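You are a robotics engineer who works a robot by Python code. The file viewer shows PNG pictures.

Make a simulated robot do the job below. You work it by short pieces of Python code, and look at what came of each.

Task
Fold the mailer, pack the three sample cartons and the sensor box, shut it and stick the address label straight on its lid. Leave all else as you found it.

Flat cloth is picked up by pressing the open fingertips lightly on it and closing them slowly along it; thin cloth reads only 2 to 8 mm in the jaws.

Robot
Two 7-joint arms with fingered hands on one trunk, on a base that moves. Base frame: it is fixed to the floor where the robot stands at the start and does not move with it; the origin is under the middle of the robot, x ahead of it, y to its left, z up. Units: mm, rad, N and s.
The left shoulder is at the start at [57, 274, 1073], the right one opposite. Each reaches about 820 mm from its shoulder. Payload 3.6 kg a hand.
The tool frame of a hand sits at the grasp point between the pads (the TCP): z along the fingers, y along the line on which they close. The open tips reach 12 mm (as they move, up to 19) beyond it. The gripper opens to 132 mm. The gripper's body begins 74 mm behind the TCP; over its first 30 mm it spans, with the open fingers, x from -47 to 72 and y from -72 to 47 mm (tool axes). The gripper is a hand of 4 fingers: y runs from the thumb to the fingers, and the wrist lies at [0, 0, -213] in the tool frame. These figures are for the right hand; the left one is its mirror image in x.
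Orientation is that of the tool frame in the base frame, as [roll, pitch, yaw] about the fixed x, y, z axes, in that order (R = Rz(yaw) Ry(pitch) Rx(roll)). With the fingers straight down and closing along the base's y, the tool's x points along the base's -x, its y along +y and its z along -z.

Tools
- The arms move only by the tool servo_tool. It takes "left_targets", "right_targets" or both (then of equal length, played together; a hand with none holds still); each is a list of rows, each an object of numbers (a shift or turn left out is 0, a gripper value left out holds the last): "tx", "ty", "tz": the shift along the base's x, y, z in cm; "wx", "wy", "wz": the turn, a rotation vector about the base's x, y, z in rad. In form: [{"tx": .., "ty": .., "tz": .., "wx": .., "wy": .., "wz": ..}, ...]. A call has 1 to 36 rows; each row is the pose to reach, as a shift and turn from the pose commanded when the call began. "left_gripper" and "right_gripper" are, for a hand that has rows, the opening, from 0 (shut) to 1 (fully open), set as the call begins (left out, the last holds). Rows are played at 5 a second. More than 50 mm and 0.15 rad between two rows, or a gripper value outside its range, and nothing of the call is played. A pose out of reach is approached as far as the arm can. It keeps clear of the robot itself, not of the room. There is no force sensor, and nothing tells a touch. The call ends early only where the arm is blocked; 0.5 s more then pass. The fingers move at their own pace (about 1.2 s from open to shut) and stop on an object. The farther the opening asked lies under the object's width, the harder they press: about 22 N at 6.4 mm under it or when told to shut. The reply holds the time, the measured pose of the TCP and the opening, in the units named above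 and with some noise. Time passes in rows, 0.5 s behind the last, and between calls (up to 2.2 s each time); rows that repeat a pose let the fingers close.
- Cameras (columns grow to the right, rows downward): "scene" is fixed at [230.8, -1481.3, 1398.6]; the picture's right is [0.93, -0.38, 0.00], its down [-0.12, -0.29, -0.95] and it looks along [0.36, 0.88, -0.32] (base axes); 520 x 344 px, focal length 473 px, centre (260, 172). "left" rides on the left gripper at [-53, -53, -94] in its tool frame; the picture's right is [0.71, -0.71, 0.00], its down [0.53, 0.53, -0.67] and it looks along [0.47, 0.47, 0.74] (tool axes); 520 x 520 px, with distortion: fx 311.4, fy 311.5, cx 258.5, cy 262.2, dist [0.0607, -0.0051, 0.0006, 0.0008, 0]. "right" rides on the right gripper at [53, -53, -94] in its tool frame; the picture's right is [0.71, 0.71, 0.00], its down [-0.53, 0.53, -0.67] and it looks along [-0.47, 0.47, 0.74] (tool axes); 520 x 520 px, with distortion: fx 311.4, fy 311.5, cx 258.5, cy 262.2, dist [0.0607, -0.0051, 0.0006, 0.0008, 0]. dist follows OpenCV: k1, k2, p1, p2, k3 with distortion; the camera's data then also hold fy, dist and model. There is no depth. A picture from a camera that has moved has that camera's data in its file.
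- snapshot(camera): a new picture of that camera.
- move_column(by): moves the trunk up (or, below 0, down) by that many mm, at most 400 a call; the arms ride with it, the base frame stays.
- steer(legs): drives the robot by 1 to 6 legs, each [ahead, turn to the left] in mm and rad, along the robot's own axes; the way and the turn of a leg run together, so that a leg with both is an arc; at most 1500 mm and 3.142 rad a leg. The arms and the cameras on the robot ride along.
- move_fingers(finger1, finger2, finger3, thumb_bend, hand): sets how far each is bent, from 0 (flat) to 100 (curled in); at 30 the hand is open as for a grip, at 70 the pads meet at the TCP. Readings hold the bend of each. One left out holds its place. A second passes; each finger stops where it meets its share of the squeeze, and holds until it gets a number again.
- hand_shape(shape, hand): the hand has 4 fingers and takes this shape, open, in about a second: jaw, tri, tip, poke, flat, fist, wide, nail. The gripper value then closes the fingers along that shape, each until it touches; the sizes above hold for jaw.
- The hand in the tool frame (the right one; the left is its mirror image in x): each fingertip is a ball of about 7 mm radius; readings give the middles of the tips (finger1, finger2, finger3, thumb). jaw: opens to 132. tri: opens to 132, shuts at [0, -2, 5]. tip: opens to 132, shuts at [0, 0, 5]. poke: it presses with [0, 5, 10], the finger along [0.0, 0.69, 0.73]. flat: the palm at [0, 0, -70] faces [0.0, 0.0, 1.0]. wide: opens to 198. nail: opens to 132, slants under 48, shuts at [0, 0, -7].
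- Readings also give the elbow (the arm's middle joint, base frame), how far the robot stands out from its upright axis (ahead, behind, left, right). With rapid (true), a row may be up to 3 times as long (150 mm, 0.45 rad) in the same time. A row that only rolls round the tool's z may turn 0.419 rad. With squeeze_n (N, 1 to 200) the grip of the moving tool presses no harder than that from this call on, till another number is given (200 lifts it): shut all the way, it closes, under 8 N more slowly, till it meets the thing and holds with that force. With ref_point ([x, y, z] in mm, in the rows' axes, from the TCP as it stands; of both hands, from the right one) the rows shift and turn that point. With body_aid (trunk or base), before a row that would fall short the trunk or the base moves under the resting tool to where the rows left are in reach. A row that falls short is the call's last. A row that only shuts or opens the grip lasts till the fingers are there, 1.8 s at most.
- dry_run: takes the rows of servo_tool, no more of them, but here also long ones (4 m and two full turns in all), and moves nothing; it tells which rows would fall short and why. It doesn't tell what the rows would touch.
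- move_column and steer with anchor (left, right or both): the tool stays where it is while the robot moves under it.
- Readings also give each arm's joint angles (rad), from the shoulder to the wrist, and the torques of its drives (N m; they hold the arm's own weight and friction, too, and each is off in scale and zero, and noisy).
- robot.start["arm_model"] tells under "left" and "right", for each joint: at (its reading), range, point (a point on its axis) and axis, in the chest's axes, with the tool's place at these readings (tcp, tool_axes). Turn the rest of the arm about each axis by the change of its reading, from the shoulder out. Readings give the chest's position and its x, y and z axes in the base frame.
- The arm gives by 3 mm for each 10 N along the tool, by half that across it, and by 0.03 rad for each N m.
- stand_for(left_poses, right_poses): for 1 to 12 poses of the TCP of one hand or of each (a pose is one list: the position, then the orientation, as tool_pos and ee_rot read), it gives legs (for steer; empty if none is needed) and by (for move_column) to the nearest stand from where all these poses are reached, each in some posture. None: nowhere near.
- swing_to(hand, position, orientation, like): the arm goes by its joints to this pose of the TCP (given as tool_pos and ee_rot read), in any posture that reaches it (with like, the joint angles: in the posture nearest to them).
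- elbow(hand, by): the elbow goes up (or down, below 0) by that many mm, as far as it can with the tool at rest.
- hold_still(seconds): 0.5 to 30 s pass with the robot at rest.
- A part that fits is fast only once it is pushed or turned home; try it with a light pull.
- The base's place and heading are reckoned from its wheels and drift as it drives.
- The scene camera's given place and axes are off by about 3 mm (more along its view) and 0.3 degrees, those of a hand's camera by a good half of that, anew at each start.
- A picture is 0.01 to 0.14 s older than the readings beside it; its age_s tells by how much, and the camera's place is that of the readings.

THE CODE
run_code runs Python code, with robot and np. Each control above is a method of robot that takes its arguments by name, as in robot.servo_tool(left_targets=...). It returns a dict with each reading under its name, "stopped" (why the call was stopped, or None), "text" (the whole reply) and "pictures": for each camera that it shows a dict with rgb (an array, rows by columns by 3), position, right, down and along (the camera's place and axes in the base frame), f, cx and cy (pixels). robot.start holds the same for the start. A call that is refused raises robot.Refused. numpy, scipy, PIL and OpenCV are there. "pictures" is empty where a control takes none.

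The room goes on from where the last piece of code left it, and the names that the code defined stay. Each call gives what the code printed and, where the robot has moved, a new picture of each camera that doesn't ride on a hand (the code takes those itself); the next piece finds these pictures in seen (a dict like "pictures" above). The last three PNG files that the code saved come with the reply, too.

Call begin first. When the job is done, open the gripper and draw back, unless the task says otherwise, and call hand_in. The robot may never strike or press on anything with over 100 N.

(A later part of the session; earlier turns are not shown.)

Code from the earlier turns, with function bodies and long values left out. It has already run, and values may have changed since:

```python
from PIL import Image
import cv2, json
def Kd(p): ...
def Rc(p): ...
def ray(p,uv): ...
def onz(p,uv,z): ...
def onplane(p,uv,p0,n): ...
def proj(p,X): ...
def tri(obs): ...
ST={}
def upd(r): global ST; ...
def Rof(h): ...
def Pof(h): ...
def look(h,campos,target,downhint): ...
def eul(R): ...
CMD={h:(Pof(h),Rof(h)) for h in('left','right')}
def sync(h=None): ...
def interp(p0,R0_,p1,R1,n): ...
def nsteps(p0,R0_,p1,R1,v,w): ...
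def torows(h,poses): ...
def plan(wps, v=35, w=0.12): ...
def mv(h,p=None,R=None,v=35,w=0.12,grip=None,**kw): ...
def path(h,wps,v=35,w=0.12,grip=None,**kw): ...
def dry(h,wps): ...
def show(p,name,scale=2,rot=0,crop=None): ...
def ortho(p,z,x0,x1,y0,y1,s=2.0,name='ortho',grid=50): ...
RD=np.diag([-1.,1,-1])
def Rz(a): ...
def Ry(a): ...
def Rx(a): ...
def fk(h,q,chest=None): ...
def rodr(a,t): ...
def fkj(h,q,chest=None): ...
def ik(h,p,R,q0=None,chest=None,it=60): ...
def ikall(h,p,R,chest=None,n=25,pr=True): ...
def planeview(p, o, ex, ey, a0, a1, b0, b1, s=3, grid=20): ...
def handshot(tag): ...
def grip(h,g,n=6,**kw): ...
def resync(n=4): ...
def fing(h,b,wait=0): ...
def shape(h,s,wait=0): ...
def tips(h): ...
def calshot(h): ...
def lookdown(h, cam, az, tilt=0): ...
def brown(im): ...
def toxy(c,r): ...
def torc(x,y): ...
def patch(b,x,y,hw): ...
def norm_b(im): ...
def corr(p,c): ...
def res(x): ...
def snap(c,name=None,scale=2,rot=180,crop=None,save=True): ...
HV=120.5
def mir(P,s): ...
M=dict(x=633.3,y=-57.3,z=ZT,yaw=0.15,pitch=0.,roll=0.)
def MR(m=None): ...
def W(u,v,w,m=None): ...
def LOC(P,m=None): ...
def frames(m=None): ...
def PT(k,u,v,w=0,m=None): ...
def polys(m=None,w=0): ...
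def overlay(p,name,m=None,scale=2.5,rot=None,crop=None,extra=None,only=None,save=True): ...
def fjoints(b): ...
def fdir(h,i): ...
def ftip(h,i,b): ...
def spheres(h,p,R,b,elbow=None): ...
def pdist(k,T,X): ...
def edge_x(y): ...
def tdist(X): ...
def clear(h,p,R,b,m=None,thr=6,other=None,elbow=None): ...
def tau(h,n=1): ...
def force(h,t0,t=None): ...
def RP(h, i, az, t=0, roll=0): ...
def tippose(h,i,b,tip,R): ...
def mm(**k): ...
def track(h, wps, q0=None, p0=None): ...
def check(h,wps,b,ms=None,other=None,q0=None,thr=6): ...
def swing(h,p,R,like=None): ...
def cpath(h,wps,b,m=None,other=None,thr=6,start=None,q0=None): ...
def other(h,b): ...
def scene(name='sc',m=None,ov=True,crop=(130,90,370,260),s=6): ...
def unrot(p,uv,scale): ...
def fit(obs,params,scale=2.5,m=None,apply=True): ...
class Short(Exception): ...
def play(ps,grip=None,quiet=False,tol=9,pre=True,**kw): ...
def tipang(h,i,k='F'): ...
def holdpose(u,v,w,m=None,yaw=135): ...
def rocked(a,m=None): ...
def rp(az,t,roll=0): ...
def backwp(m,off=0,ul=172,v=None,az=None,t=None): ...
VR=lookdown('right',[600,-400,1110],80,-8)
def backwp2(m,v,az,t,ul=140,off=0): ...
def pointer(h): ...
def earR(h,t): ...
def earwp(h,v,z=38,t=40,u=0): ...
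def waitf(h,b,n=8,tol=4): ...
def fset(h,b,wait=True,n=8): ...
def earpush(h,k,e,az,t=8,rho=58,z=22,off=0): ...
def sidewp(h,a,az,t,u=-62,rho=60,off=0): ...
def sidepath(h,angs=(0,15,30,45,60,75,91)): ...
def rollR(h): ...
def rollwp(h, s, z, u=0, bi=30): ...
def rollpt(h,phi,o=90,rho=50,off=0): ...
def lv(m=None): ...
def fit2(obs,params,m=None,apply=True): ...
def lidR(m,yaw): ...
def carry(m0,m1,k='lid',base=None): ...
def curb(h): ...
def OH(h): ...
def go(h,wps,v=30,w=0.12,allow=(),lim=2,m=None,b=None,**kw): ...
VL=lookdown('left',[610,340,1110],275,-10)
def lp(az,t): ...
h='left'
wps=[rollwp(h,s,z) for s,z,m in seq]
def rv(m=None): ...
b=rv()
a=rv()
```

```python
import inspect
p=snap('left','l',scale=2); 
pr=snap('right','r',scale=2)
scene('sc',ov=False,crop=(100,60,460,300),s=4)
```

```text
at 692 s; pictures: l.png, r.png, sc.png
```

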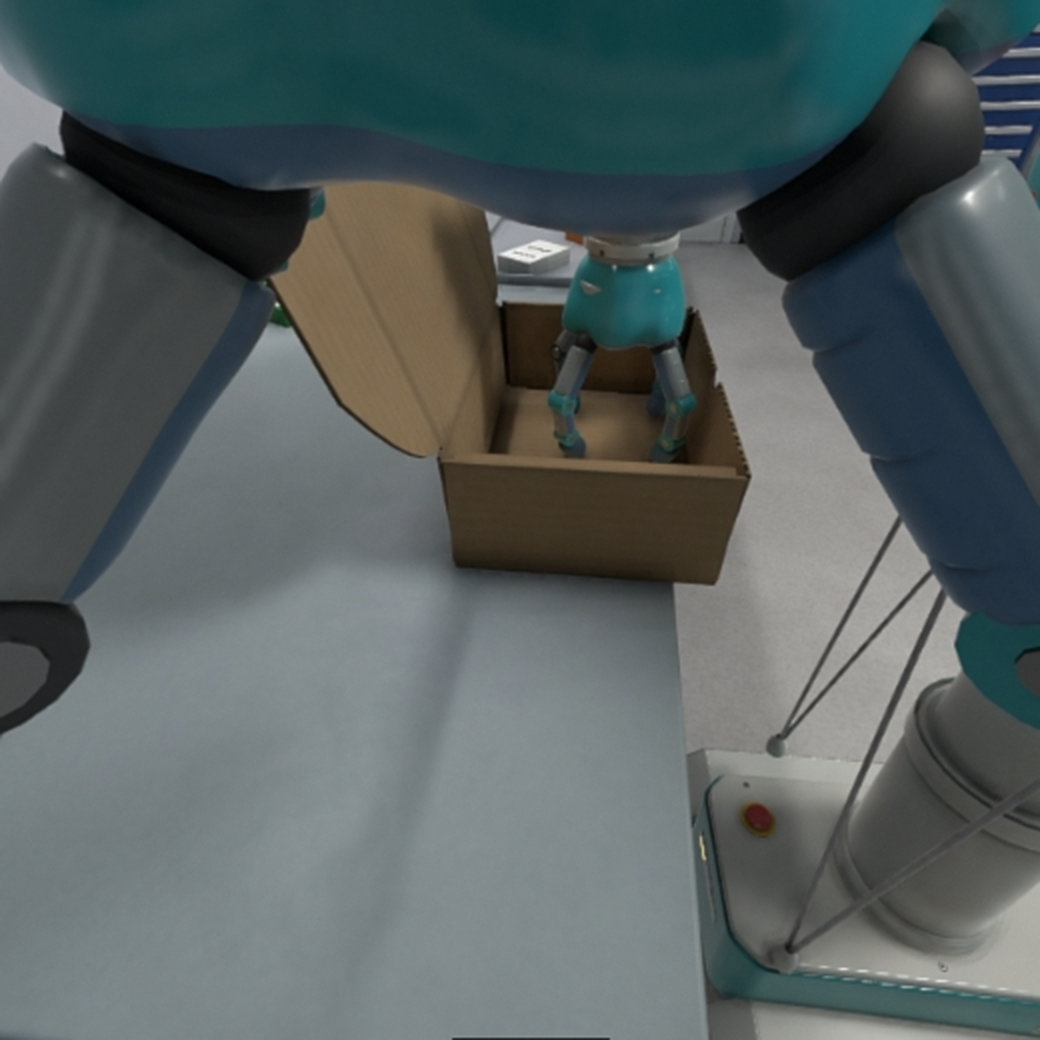

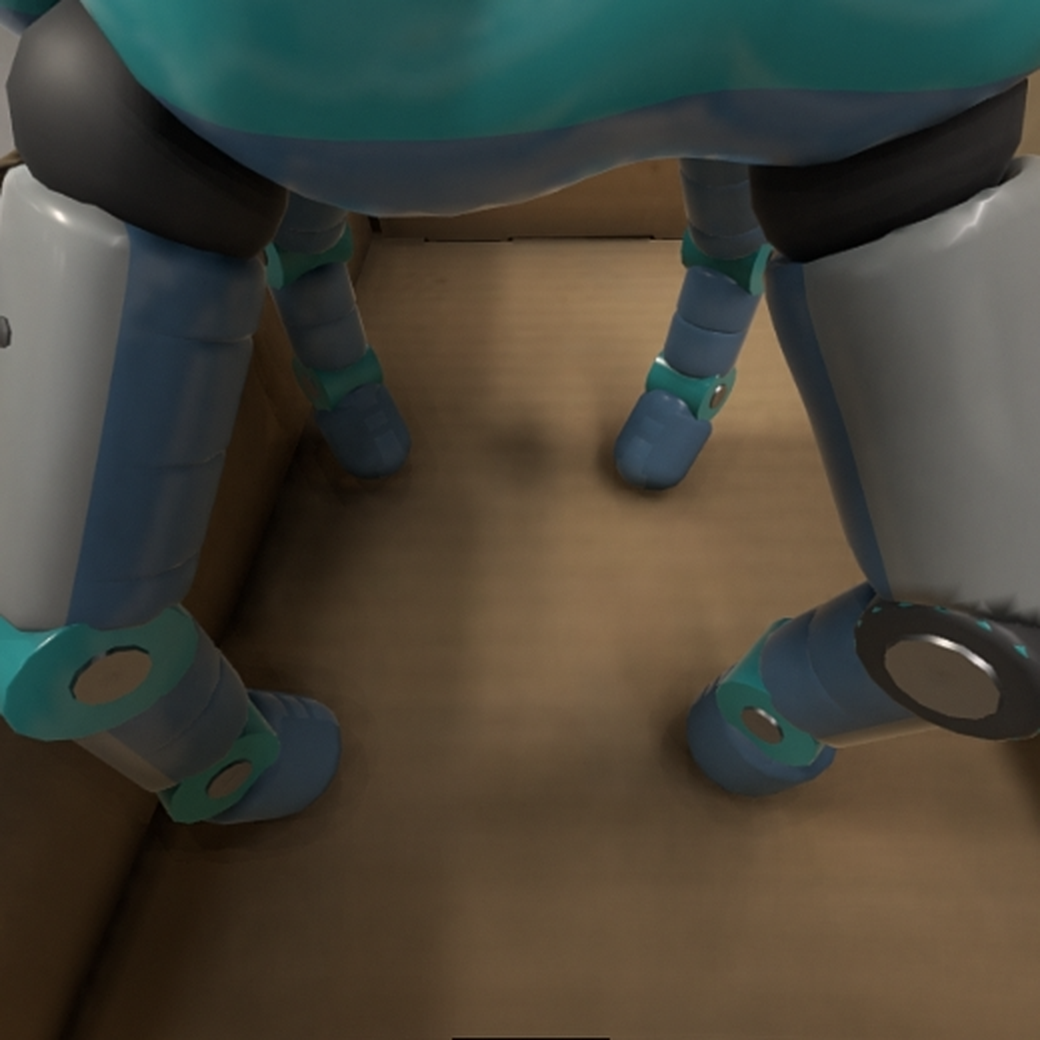

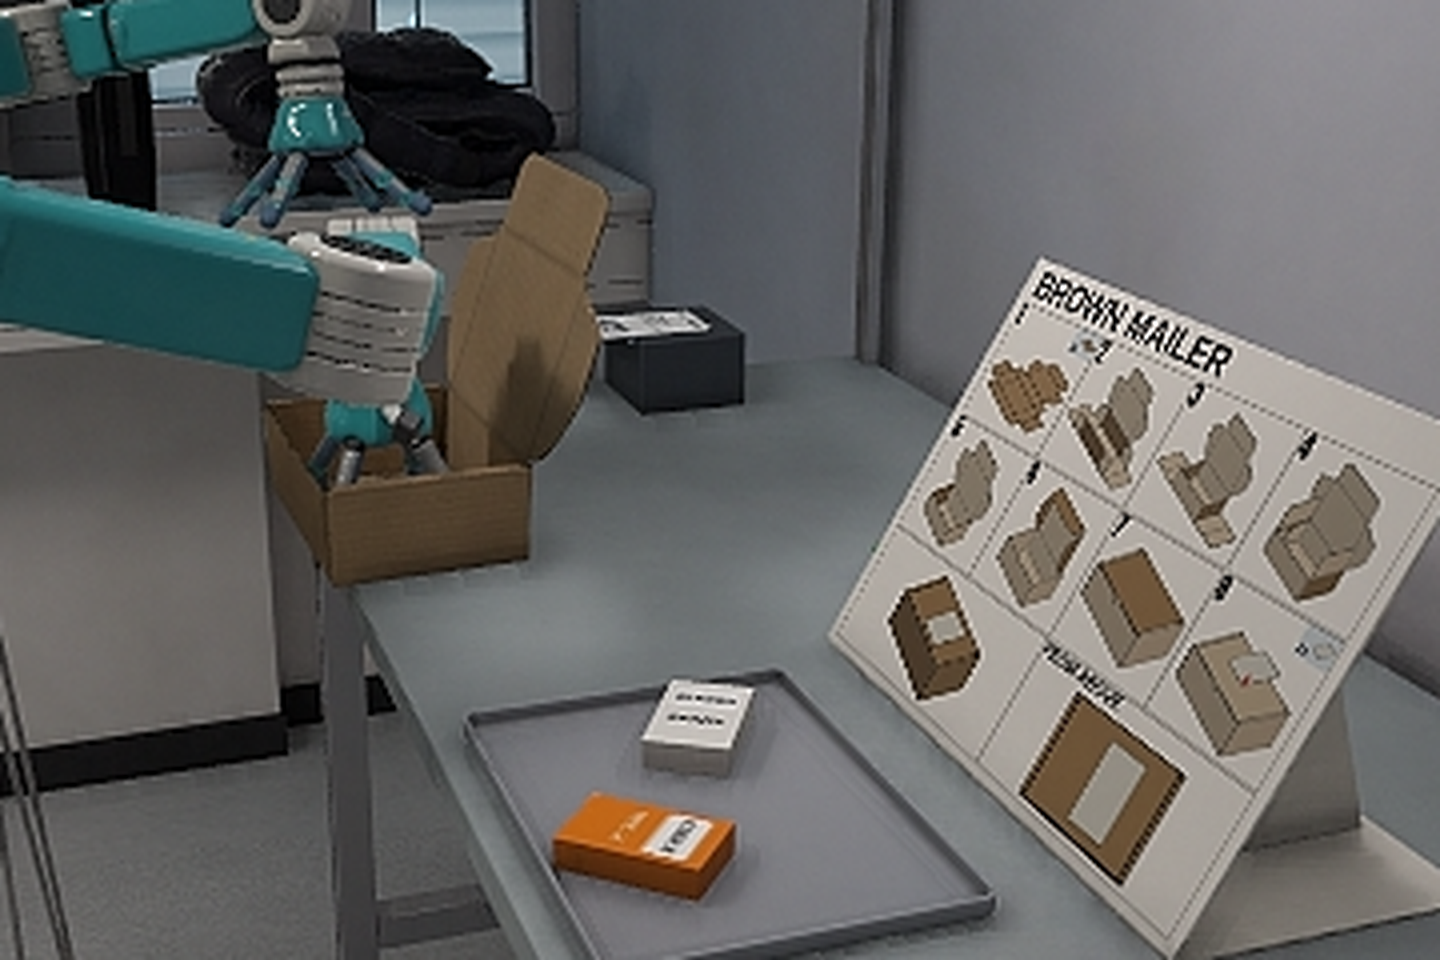

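```python
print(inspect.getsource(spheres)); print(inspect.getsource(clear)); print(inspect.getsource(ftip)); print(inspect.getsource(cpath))
for b in [20,30,40,46,55,60]:
    S=spheres('right',[b]*4)
    print(b,[(n,np.round(c,0).tolist(),r) for n,c,r in S if '2' in str(n)][:12] if isinstance(S,list) else S)
    break
```

```text
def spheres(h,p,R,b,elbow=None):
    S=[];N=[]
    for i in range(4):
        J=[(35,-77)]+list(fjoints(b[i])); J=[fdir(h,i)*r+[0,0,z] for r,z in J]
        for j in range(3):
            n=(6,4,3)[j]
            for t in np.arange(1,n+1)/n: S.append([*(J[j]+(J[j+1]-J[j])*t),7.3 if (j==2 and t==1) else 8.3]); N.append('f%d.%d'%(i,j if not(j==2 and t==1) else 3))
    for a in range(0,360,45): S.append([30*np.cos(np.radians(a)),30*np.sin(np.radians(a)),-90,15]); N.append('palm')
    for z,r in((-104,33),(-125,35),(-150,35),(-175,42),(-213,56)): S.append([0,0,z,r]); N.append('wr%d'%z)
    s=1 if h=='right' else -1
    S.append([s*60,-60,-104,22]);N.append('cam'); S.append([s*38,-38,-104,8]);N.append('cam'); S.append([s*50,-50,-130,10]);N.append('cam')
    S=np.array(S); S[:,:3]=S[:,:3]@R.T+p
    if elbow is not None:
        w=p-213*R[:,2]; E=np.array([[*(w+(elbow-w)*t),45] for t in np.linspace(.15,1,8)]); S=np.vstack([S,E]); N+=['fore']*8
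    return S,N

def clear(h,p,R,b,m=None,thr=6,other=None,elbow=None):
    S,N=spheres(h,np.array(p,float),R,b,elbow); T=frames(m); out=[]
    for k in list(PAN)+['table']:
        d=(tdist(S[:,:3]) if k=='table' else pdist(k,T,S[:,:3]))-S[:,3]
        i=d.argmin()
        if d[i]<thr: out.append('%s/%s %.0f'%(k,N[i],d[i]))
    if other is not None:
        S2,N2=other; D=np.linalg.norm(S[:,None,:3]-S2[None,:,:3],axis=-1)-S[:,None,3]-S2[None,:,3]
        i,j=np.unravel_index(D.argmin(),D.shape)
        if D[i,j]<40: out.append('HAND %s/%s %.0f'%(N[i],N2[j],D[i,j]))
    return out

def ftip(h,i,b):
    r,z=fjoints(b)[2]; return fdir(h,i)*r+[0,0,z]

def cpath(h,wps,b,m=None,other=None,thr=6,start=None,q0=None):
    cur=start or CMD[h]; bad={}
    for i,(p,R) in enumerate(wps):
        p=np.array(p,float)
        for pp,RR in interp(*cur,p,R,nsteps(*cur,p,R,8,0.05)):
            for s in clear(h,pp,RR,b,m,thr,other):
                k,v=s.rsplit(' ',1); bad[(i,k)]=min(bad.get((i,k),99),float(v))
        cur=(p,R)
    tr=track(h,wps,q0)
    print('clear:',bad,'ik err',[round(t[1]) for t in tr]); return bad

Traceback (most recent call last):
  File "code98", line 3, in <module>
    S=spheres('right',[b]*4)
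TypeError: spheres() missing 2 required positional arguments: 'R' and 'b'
at 692 s; pictures: none, as the robot has not moved
```

```python
for b in [20,30,40,46,55,60,70]: print(b,np.round(np.array(fjoints(b)),0).tolist())
M.update(x=592,y=-51,F=88,B=85,lid=-16)
for b,t in [(46,0),(46,10),(46,15),(46,20),(30,0),(30,8)]:
    R=Ry(-t)@rollR('right'); bb=[55,55,b,b]
    tp=(R@ftip('right',2,b)+R@ftip('right',3,b))/2
    p=W(66,0,30)-tp
    print(b,t,np.round(p),clear('right',p,R,bb,thr=12))
```

```text
20 [[63.0, -42.0], [77.0, -16.0], [83.0, -0.0]]
30 [[60.0, -40.0], [70.0, -12.0], [73.0, 5.0]]
40 [[58.0, -39.0], [61.0, -10.0], [57.0, 5.0]]
46 [[57.0, -38.0], [56.0, -9.0], [47.0, 5.0]]
55 [[52.0, -36.0], [44.0, -8.0], [32.0, 5.0]]
60 [[48.0, -35.0], [37.0, -8.0], [24.0, 5.0]]
70 [[34.0, -33.0], [20.0, -7.0], [7.0, 5.0]]
46 0 [625. -51. 888.] ['B/f2.1 -1', 'lid/f3.0 0']
46 10 [625. -51. 882.] ['B/f2.1 2', 'lid/f2.0 8']
46 15 [625. -51. 879.] ['base/f0.3 8', 'B/f2.1 3', 'lid/f2.1 11', 'table/f0.3 11']
46 20 [625. -51. 876.] ['base/f0.3 4', 'B/f2.2 4', 'table/f0.3 6']
30 0 [606. -51. 888.] ['B/f2.3 5']
30 8 [606. -51. 881.] ['B/f2.3 5']
at 692 s; pictures: none, as the robot has not moved
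```

```python
R=rollR('right')
path('right',[(W(-12,-35,28),R)],v=15)
go('right',[(W(-5,0,30),R)],v=25)
fset('right',[48,48,30,30])
print(ST['right_bend'],clear('right',*CMD['right'],curb('right'),thr=15))
p0=W(14,0,30)
path('right',[(p0,R)],v=20)
path('right',[(p0+[48,0,0],R)],v=8)
path('right',[(p0+[30,0,0],R)],v=15)
M['x']+=45
p=snap('left',save=False); overlay(p,'l',scale=2)
scene('sc')
```

```text
right at [578.2 -87.2 881.6] err [-1.8 -1.2  0.9] rerr [-2.  8. -3.] w 50.4 [1.3, 0.4, -1.3, 1.5, 1.3, -1.5, -1.0]
clear: {} ik err [0]
right at [586.3 -51.2 883. ] err [-0.7 -0.2  0.3] rerr [-2.  7. -2.] w 50.4 [1.3, 0.3, -1.3, 1.4, 1.3, -1.5, -1.0]
right bend [48.0, 47.0, 32.0, 30.0]
[48.0, 47.0, 32.0, 30.0] []
right at [606.8 -50.4 883.5] err [0.8 0.6 0.8] rerr [-2.  9. -2.] w 70.3 [1.3, 0.3, -1.3, 1.3, 1.3, -1.5, -1.1]
right at [652.3 -51.9 882.2] err [-1.7 -0.9 -0.5] rerr [-2.  5. -1.] w 71.9 [1.4, 0.2, -1.2, 1.0, 1.4, -1.5, -1.3]
right at [634.6 -52.6 882. ] err [-1.4 -1.6 -0.7] rerr [-1.  5. -4.] w 69.8 [1.4, 0.2, -1.2, 1.1, 1.3, -1.5, -1.2]
at 699 s; pictures: scene, l.png, sc.png
```

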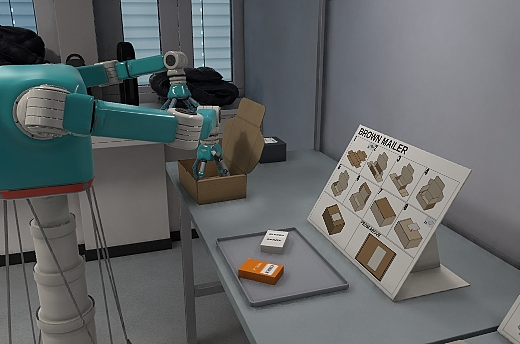

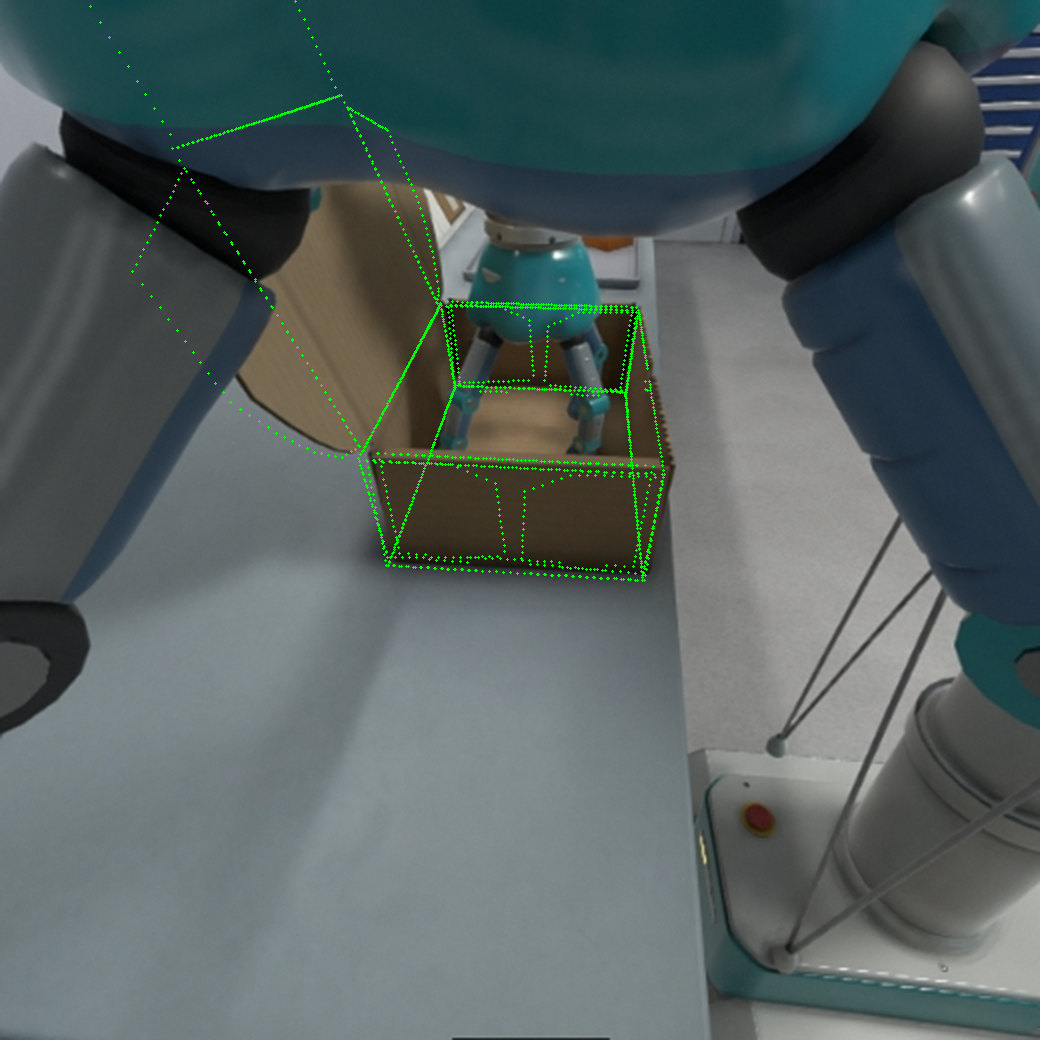

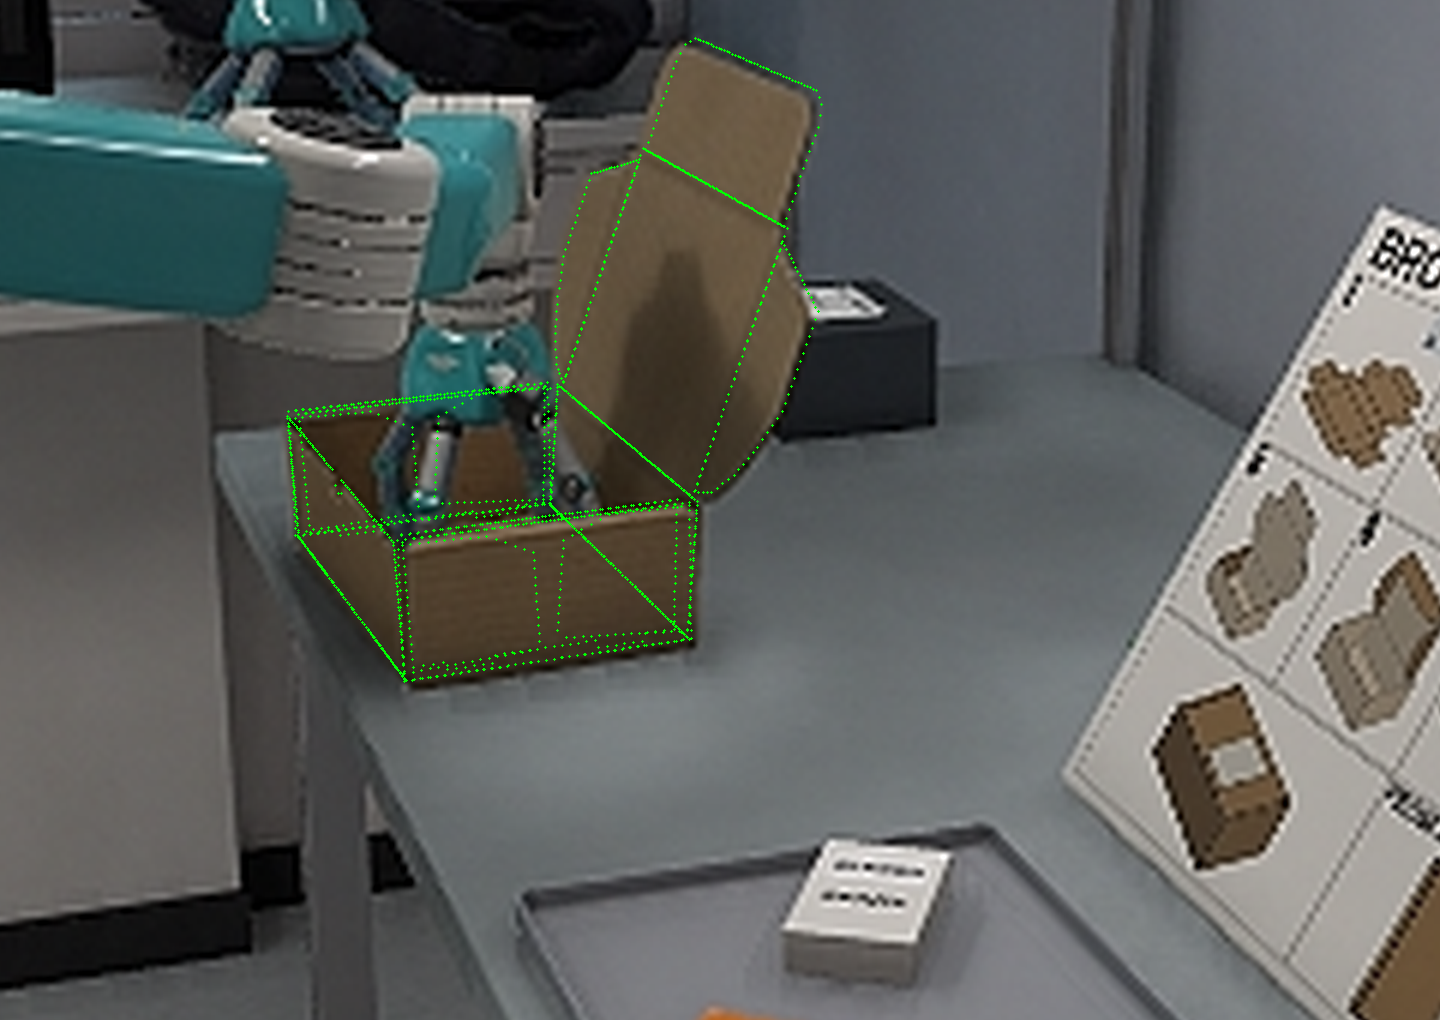

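```python
M.update(x=635,y=-51,F=86,B=85,lid=-15)
OBS={}
def obox(c,R,half): return (np.array(c,float),np.array(R,float),np.array(half,float))
def odist(o,P):
    c,R,hf=o; q=np.abs((P-c)@R)-hf
    return np.linalg.norm(np.maximum(q,0),axis=1)+np.minimum(q.max(1),0)
# board
a=np.array([817,-401,850.]); b_=np.array([797,-818,850.]); ey=(a-b_)/np.linalg.norm(a-b_); ex=np.array([ey[1],-ey[0],0]); up=ex*150+np.array([0,0,280.]); L=np.linalg.norm(up); up/=L
OBS['board']=obox((a+b_)/2+up*L/2,np.c_[up,ey,np.cross(up,ey)],[L/2+3,212,5])
OBS['stand']=obox((a+b_)/2+ex*130+[0,0,50],np.c_[ex,ey,[0,0,1]],[90,150,50])
OBS['disp']=obox([946,197,890],Rz(-3),[56,60,42])
tc=np.array([(542,-427),(758,-443),(738,-740),(523,-725)],float)
for i in range(4):
    a2,b2=tc[i],tc[(i+1)%4]; d=b2-a2; OBS['tray%d'%i]=obox([*(a2+b2)/2,858],Rz(np.degrees(np.arctan2(d[1],d[0]))),[np.linalg.norm(d)/2,3,9])
_clear0=clear
def clear(h,p,R,b,m=None,thr=6,other=None,elbow=None):
    out=_clear0(h,p,R,b,m,thr,other,elbow)
    S,N=spheres(h,np.array(p,float),R,b,elbow)
    for k,o in OBS.items():
        d=odist(o,S[:,:3])-S[:,3]; i=d.argmin()
        if d[i]<thr: out.append('%s/%s %.0f'%(k,N[i],d[i]))
    return out
fset('right',[50,50,50,50])
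R=rollR('right')
go('right',[(W(-10,0,40),R),(W(-25,0,170),R)],v=30)
print(VR[0],np.round(VR[1],2))
for az in (-90,-45,0,45,90,180):
    pp,RR=lookdown('right',(620,-440,1090),az,25)
    print(az,np.round(pp),[ (round(t[1]),np.round(t[0],1).tolist()) for t in track('right',[(pp,RR)])])
```

```text
right bend [50.0, 50.0, 47.0, 50.0]
clear: {} ik err [0, 0]
right at [ 609.9  -51.5 1023.6] err [-0.1 -0.5  0.9] rerr [-3.  5. -3.] w 41.8 [1.6, 0.3, -1.1, 1.3, 1.5, -1.7, -1.1]
[ 613.  -312.7 1026.2] [[-0.8 -0.6  0. ]
 [-0.6  0.8  0.1]
 [-0.1  0.1 -1. ]]
-90 [ 622. -468.  972.] [(0, [1.2, 1.4, -1.3, 1.5, 2.2, -1.3, 1.0])]
-45 [ 642. -458.  972.] [(0, [1.4, 1.1, -1.5, 1.1, 2.2, -1.6, 0.2])]
0 [ 648. -438.  972.] [(0, [1.5, 0.9, -1.7, 1.0, 2.0, -1.7, -0.5])]
45 [ 638. -418.  972.] [(0, [1.6, 0.9, -1.7, 1.3, 1.8, -1.7, -0.9])]
90 [ 618. -412.  972.] [(0, [1.6, 1.1, -1.7, 1.8, 1.5, -1.6, -1.4])]
180 [ 592. -442.  972.] [(0, [1.4, 1.6, -1.6, 2.2, 1.2, -1.0, -2.9])]
at 702 s; pictures: scene
```

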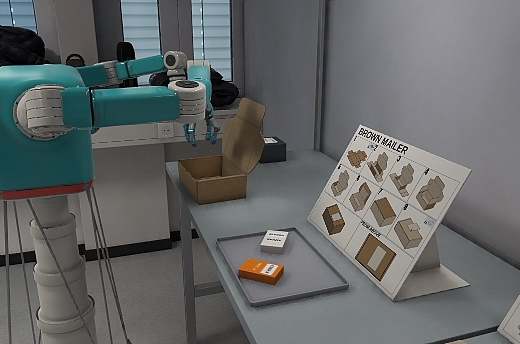

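```python
pp,RR=lookdown('right',(600,-470,1110),-30,15)
go('right',[((580,-250,1030),rollR('right')),(pp,RR)],v=45,w=0.14)
shape('right','wide',1.0)
pA=snap('right','r',scale=2)
ortho(pA,875,500,780,-760,-420,s=3,name='o1')
```

```text
clear: {} ik err [0, 0]
right at [ 642.2 -492.3  997.3] err [-0.9 -0.1 -1.1] rerr [ 2.  3. -2.] w 41.8 [1.2, 1.1, -1.0, 1.2, 1.7, -1.8, 0.0]
at 709 s; pictures: scene, r.png, o1.png
```

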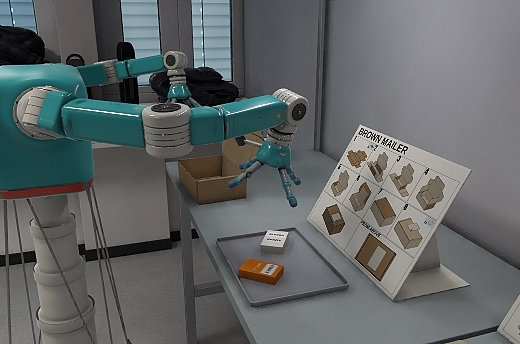

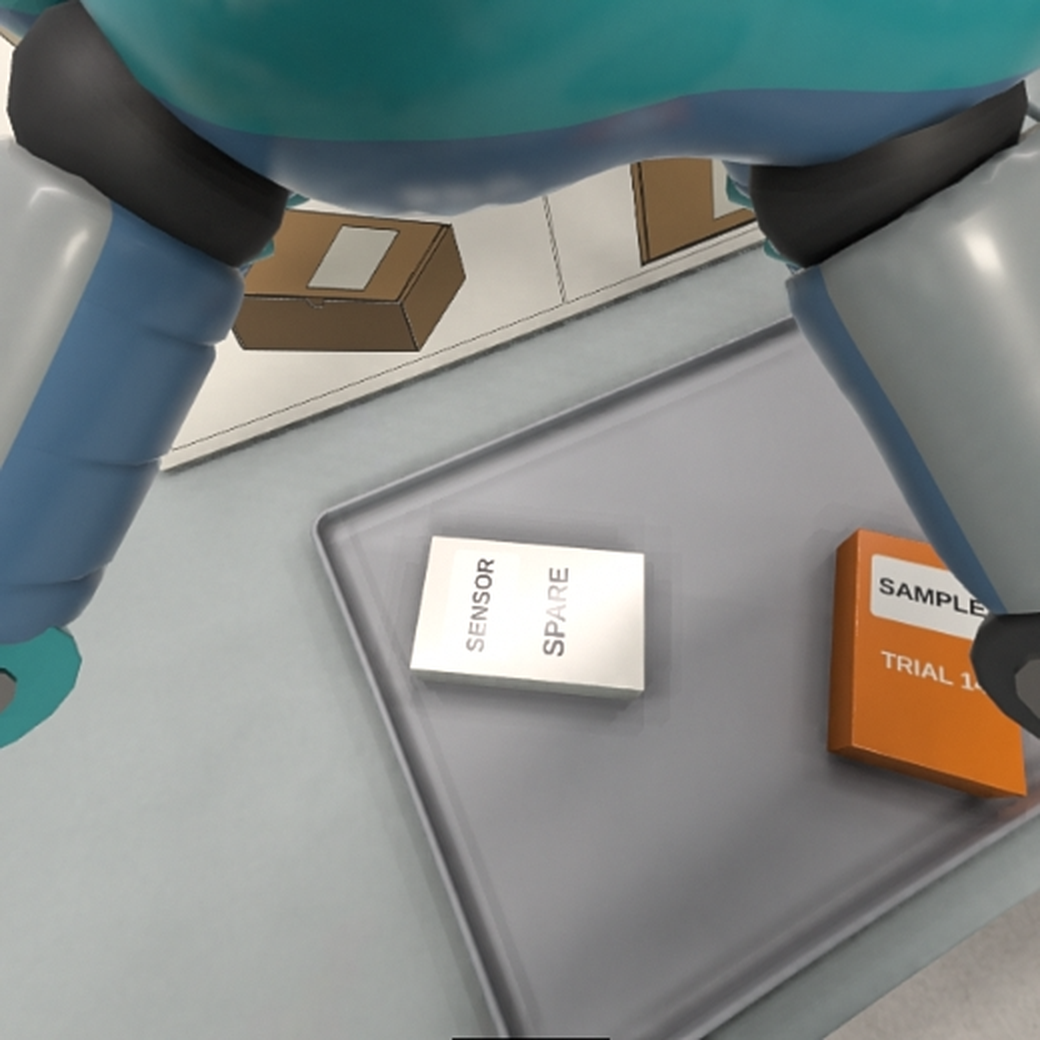

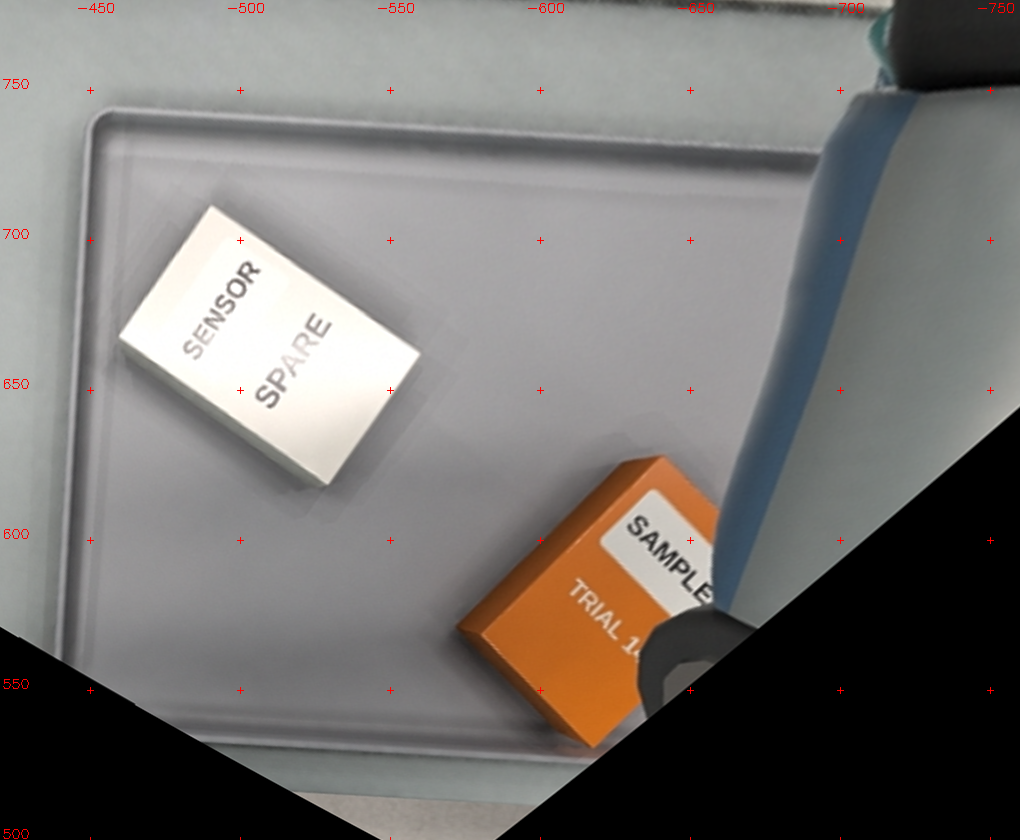

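```python
pp,RR=lookdown('right',(490,-620,1080),15,12)
go('right',[(pp,RR)],v=45,w=0.14)
upd(robot.hold_still(seconds=0.5))
pB=snap('right','r',scale=2)
ortho(pB,875,500,780,-760,-420,s=3,name='o1')
```

```text
clear: {} ik err [0]
right at [ 540.1 -604.2  971.7] err [-1.7 -0.5  0.6] rerr [3. 1. 1.] w 196.5 [0.9, 1.5, -0.9, 1.6, 1.6, -1.7, -0.8]
at 711 s; pictures: scene, r.png, o1.png
```

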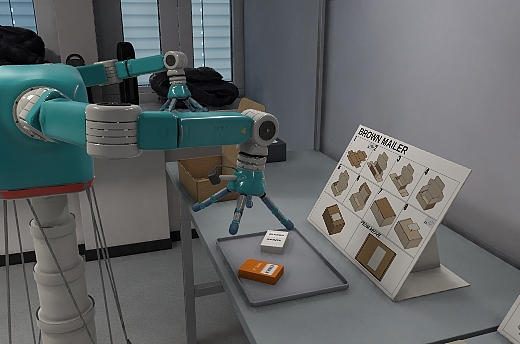

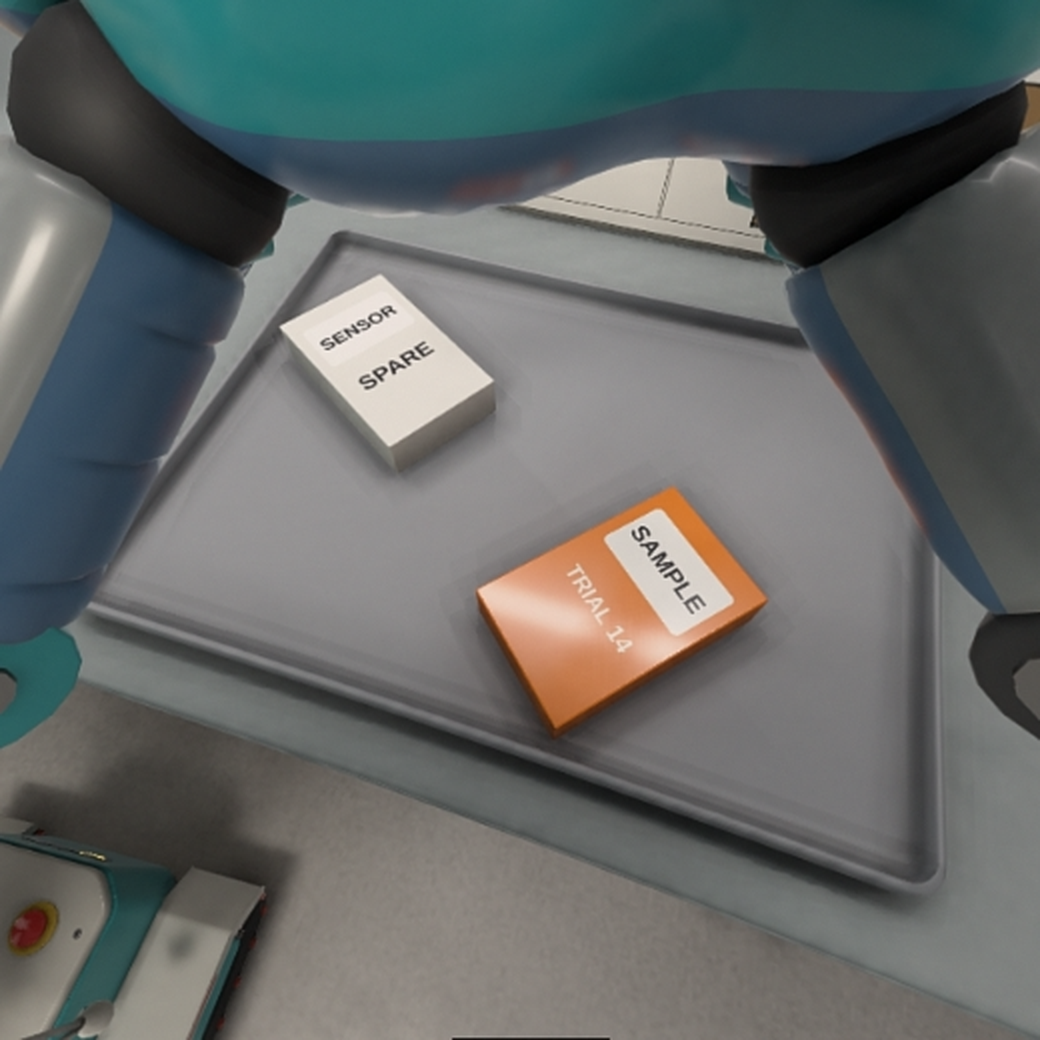

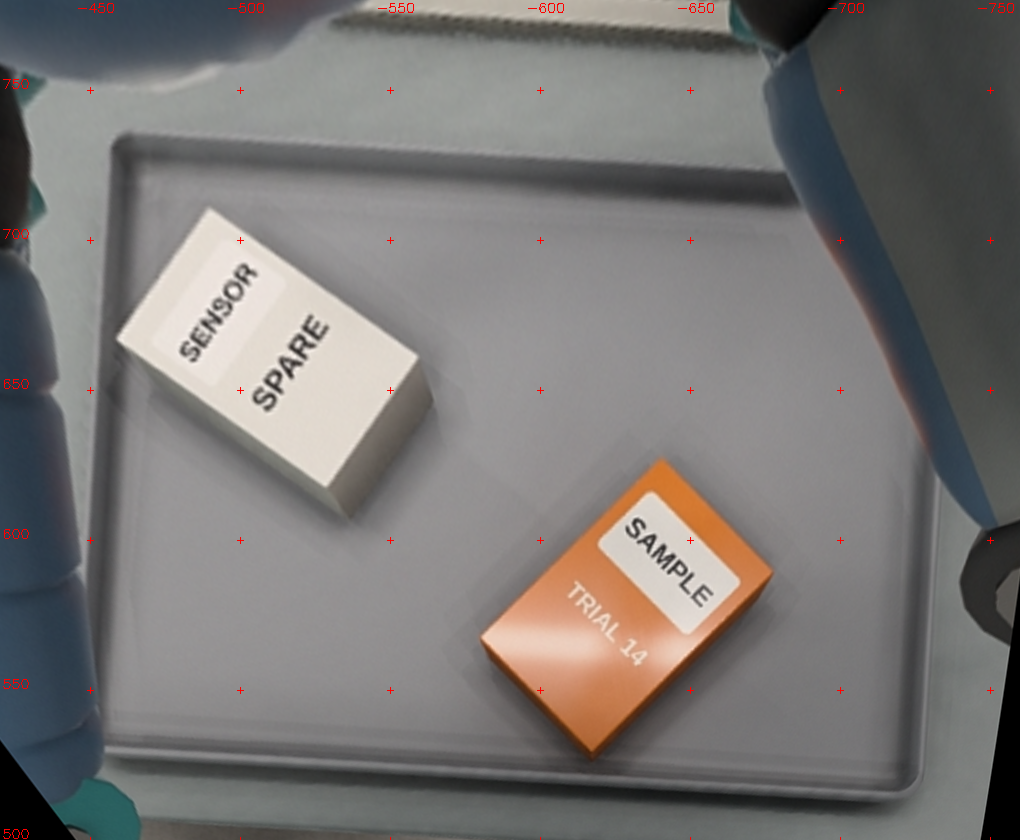

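```python
def T2(*a,s=2):
    X,e=tri([(p,unrot(p,uv,s)) for p,uv in a]); return np.round(X,1),np.round(e,1)
print('white',T2((pA,(432,536)),(pB,(279,327)))) 
print('white',T2((pA,(645,553)),(pB,(495,381))),T2((pA,(644,690)),(pB,(392,447))),T2((pA,(411,669)),(pB,(279,327))),T2((pA,(432,536)),(pB,(381,274))))
print('orange',T2((pA,(860,530)),(pB,(673,487))),T2((pA,(851,746)),(pB,(478,591))),T2((pA,(1026,793)),(pB,(555,731))))
print('rim corner',T2((pA,(318,518)),(pB,(338,233))))
print('white bottom',T2((pA,(637,699)),(pB,(398,472))))
ortho(pA,862,500,780,-760,-420,s=3,name='o1');ortho(pB,862,500,780,-760,-420,s=3,name='o2')
print(ST['stands out'],ST['chest position'],ST['chest axes'])
```

```text
white (array([ 675.6, -477.9,  898.1]), array([24.4, 24.4]))
white (array([ 661.7, -560.3,  874.9]), array([0.5, 0.5])) (array([ 618.4, -529.5,  874. ]), array([0., 0.])) (array([ 666.8, -459.4,  875.4]), array([0.5, 0.5])) (array([ 711.6, -489.9,  874.6]), array([0.3, 0.3]))
orange (array([ 627.3, -640.6,  874.9]), array([0.3, 0.3])) (array([ 568.1, -580.4,  873.3]), array([0.2, 0.2])) (array([ 529.9, -617.9,  873.9]), array([1.2, 1.2]))
rim corner (array([ 747.1, -451.8,  864.7]), array([1.6, 1.6]))
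white bottom (array([ 617.9, -529.4,  857.2]), array([0.4, 0.4]))
[565.0, 260.0, 590.0, 644.0] [150.0, -62.4, 1182.0] [[0.9998, 0.0068, -0.0195], [-0.0068, 1.0, 0.0], [0.0195, 0.0001, 0.9998]]
at 711 s; pictures: o1.png, o2.png
```

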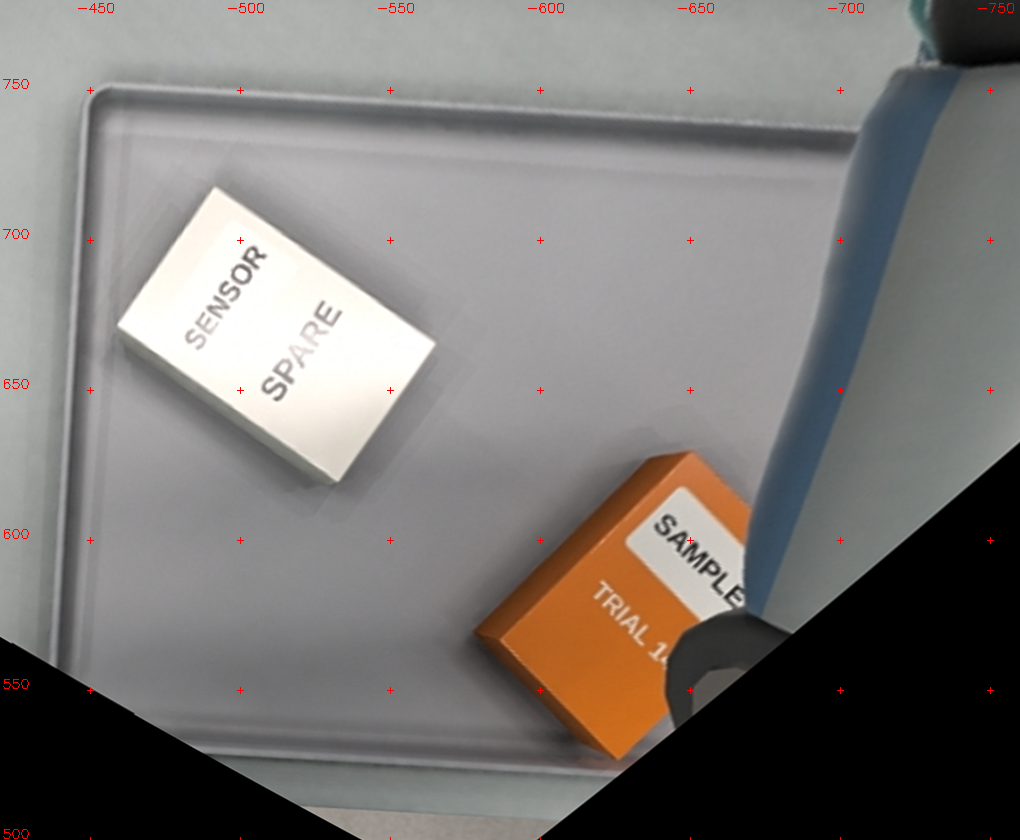

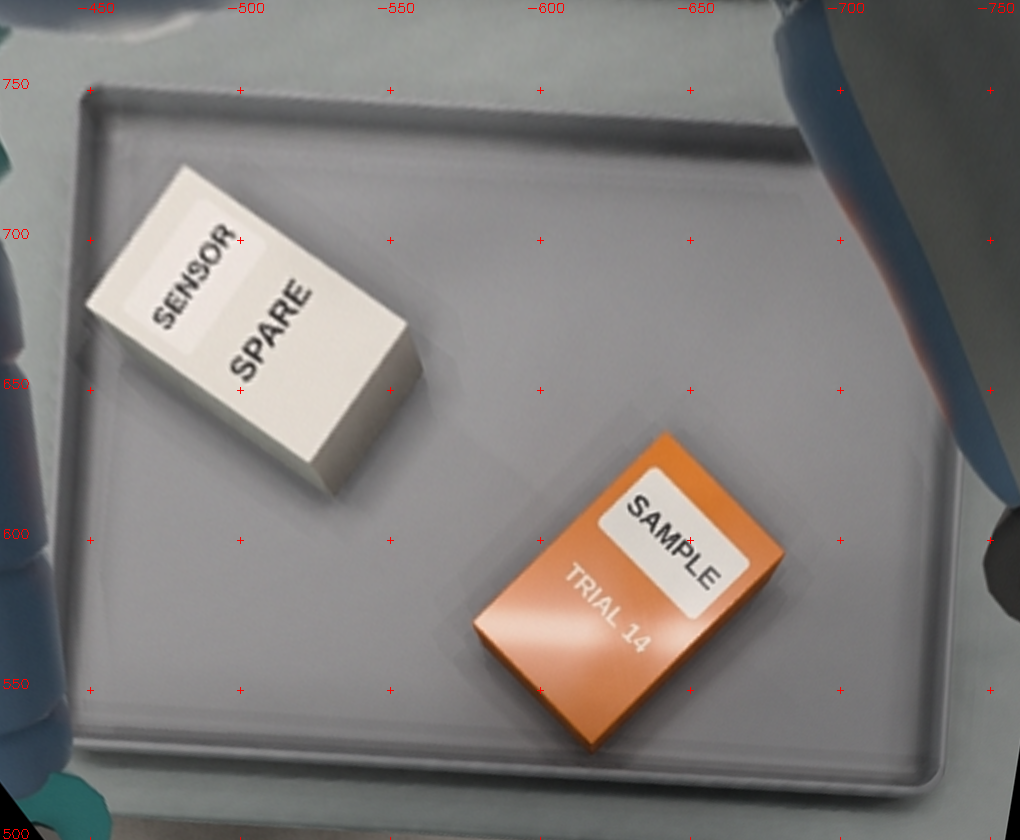

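```python
tc=np.array([(533,-438),(750,-448),(735,-745),(516,-735)],float)
for i in range(4):
    a2,b2=tc[i],tc[(i+1)%4]; d=b2-a2; OBS['tray%d'%i]=obox([*(a2+b2)/2,857.5],Rz(np.degrees(np.arctan2(d[1],d[0]))),[np.linalg.norm(d)/2,3,7.5])
CH=np.array([42.5,26.5,10.])
C={'white':[664.6,-509.8,864.7,55.0],'orange':[578.3,-629.3,864.3,-45.5]}
def setc(k,x,y,z,a): C[k]=[x,y,z,a]; OBS['c_'+k]=obox([x,y,z],Rz(a),CH)
for k in list(C): setc(k,*C[k])
def drawc(p,name,keys=None,scale=2,extra=()):
    im=np.ascontiguousarray(cv2.resize(p['rgb'][::-1,::-1] if p.get('dist') is not None else p['rgb'],None,fx=scale,fy=scale,interpolation=cv2.INTER_CUBIC))
    for k in keys or C:
        c,R,hf=OBS['c_'+k]; q=[c+R@(hf*[a,b,1]) for a,b in((1,1),(1,-1),(-1,-1),(-1,1))]
        for i in range(4):
            for t in np.linspace(0,1,14):
                X=q[i]+(q[(i+1)%4]-q[i])*t
                if (X-np.array(p['position']))@np.array(p['along'])<20: continue
                uv=np.array(proj(p,X)).ravel()[:2]
                if p.get('dist') is not None: uv=519-uv
                uv=(uv+0.5)*scale-0.5
                if np.all(np.abs(uv)<3000): cv2.circle(im,(int(round(uv[0])),int(round(uv[1]))),1,(0,255,0),-1)
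    Image.fromarray(im).save(name+'.png')
import cv2
from PIL import Image
shape('right','jaw',0.5)
grip('right',0.76)
print(ST['right_bend'],ST['right_fingertips'])
x,y,z,a=C['orange']; R=Rz(a)@RD
go('right',[((x,y,910),R)],v=25)
p=snap('right',save=False); drawc(p,'r')
```

```text
[40.0, 39.0, 40.0, 41.0] [[55.5, 0.2, 5.3], [0.0, 57.1, 6.5], [-56.4, 0.1, 5.0], [0.3, -56.3, 5.0]]
clear: {} ik err [0]
right at [ 577.3 -630.8  910.9] err [-1.  -1.5  0.9] rerr [ 6.  2. -1.] w 98.0 [0.8, 1.5, -0.9, 1.4, 1.6, -1.4, -0.7]
at 715 s; pictures: scene, r.png
```

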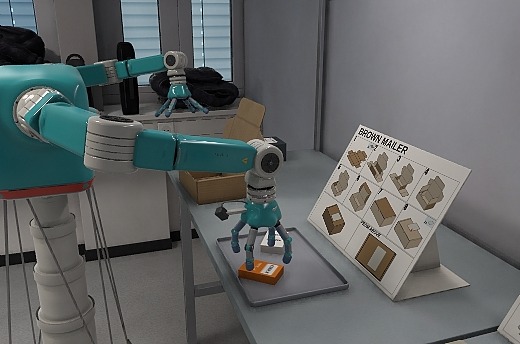

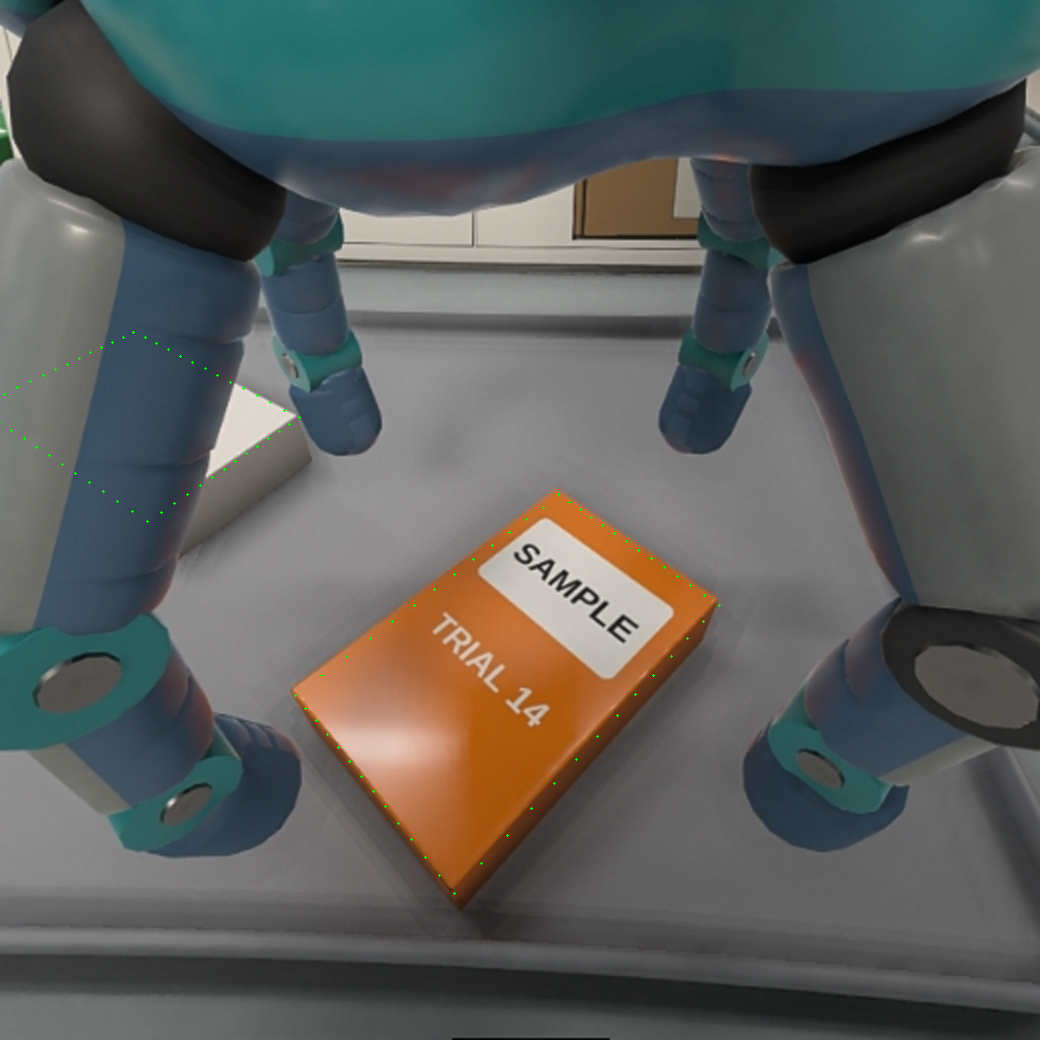

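```python
x,y,z,a=C['orange']; R=Rz(a)@RD
go('right',[((x+1.3,y+1.8,870.5),R)],v=12,lim=0)
p0=snap('right','r0',scale=1.5)
grip('right',0.0,n=10,squeeze_n=10)
print(ST['right_bend'],ST['right_fingertips'],ST['right_grip_width'])
path('right',[((x+1.3,y+1.8,905),R)],v=10)
print(ST['right_bend'],ST['right_fingertips'],ST['right_grip_width'])
p=snap('right','r',scale=1.5)
scene('sc',ov=False,crop=(190,190,370,320),s=6)
```

```text
clear: {(0, 'tray3/f0.3'): 7.0, (0, 'c_orange/f2.3'): 7.0, (0, 'tray3/f0.2'): 4.0} ik err [0]
right at [ 579.2 -629.1  869.1] err [-0.4 -1.6 -1.4] rerr [6. 1. 4.] w 98.0 [0.8, 1.4, -1.0, 1.4, 1.6, -1.2, -0.7]
[46.0, 56.0, 46.0, 54.0] [[47.8, -0.1, 4.5], [-0.3, 30.1, 5.4], [-46.9, 0.3, 5.7], [0.0, -32.1, 5.0]] 60.3
right at [ 578.5 -628.8  903.1] err [-1.1 -1.3 -1.9] rerr [6. 1. 4.] w 60.3 [0.8, 1.5, -1.0, 1.4, 1.6, -1.3, -0.7]
[46.0, 56.0, 46.0, 54.0] [[47.8, -0.1, 4.5], [-0.3, 30.1, 5.4], [-46.9, 0.3, 5.7], [0.0, -32.1, 5.0]] 60.3
at 722 s; pictures: scene, r0.png, r.png, sc.png
```

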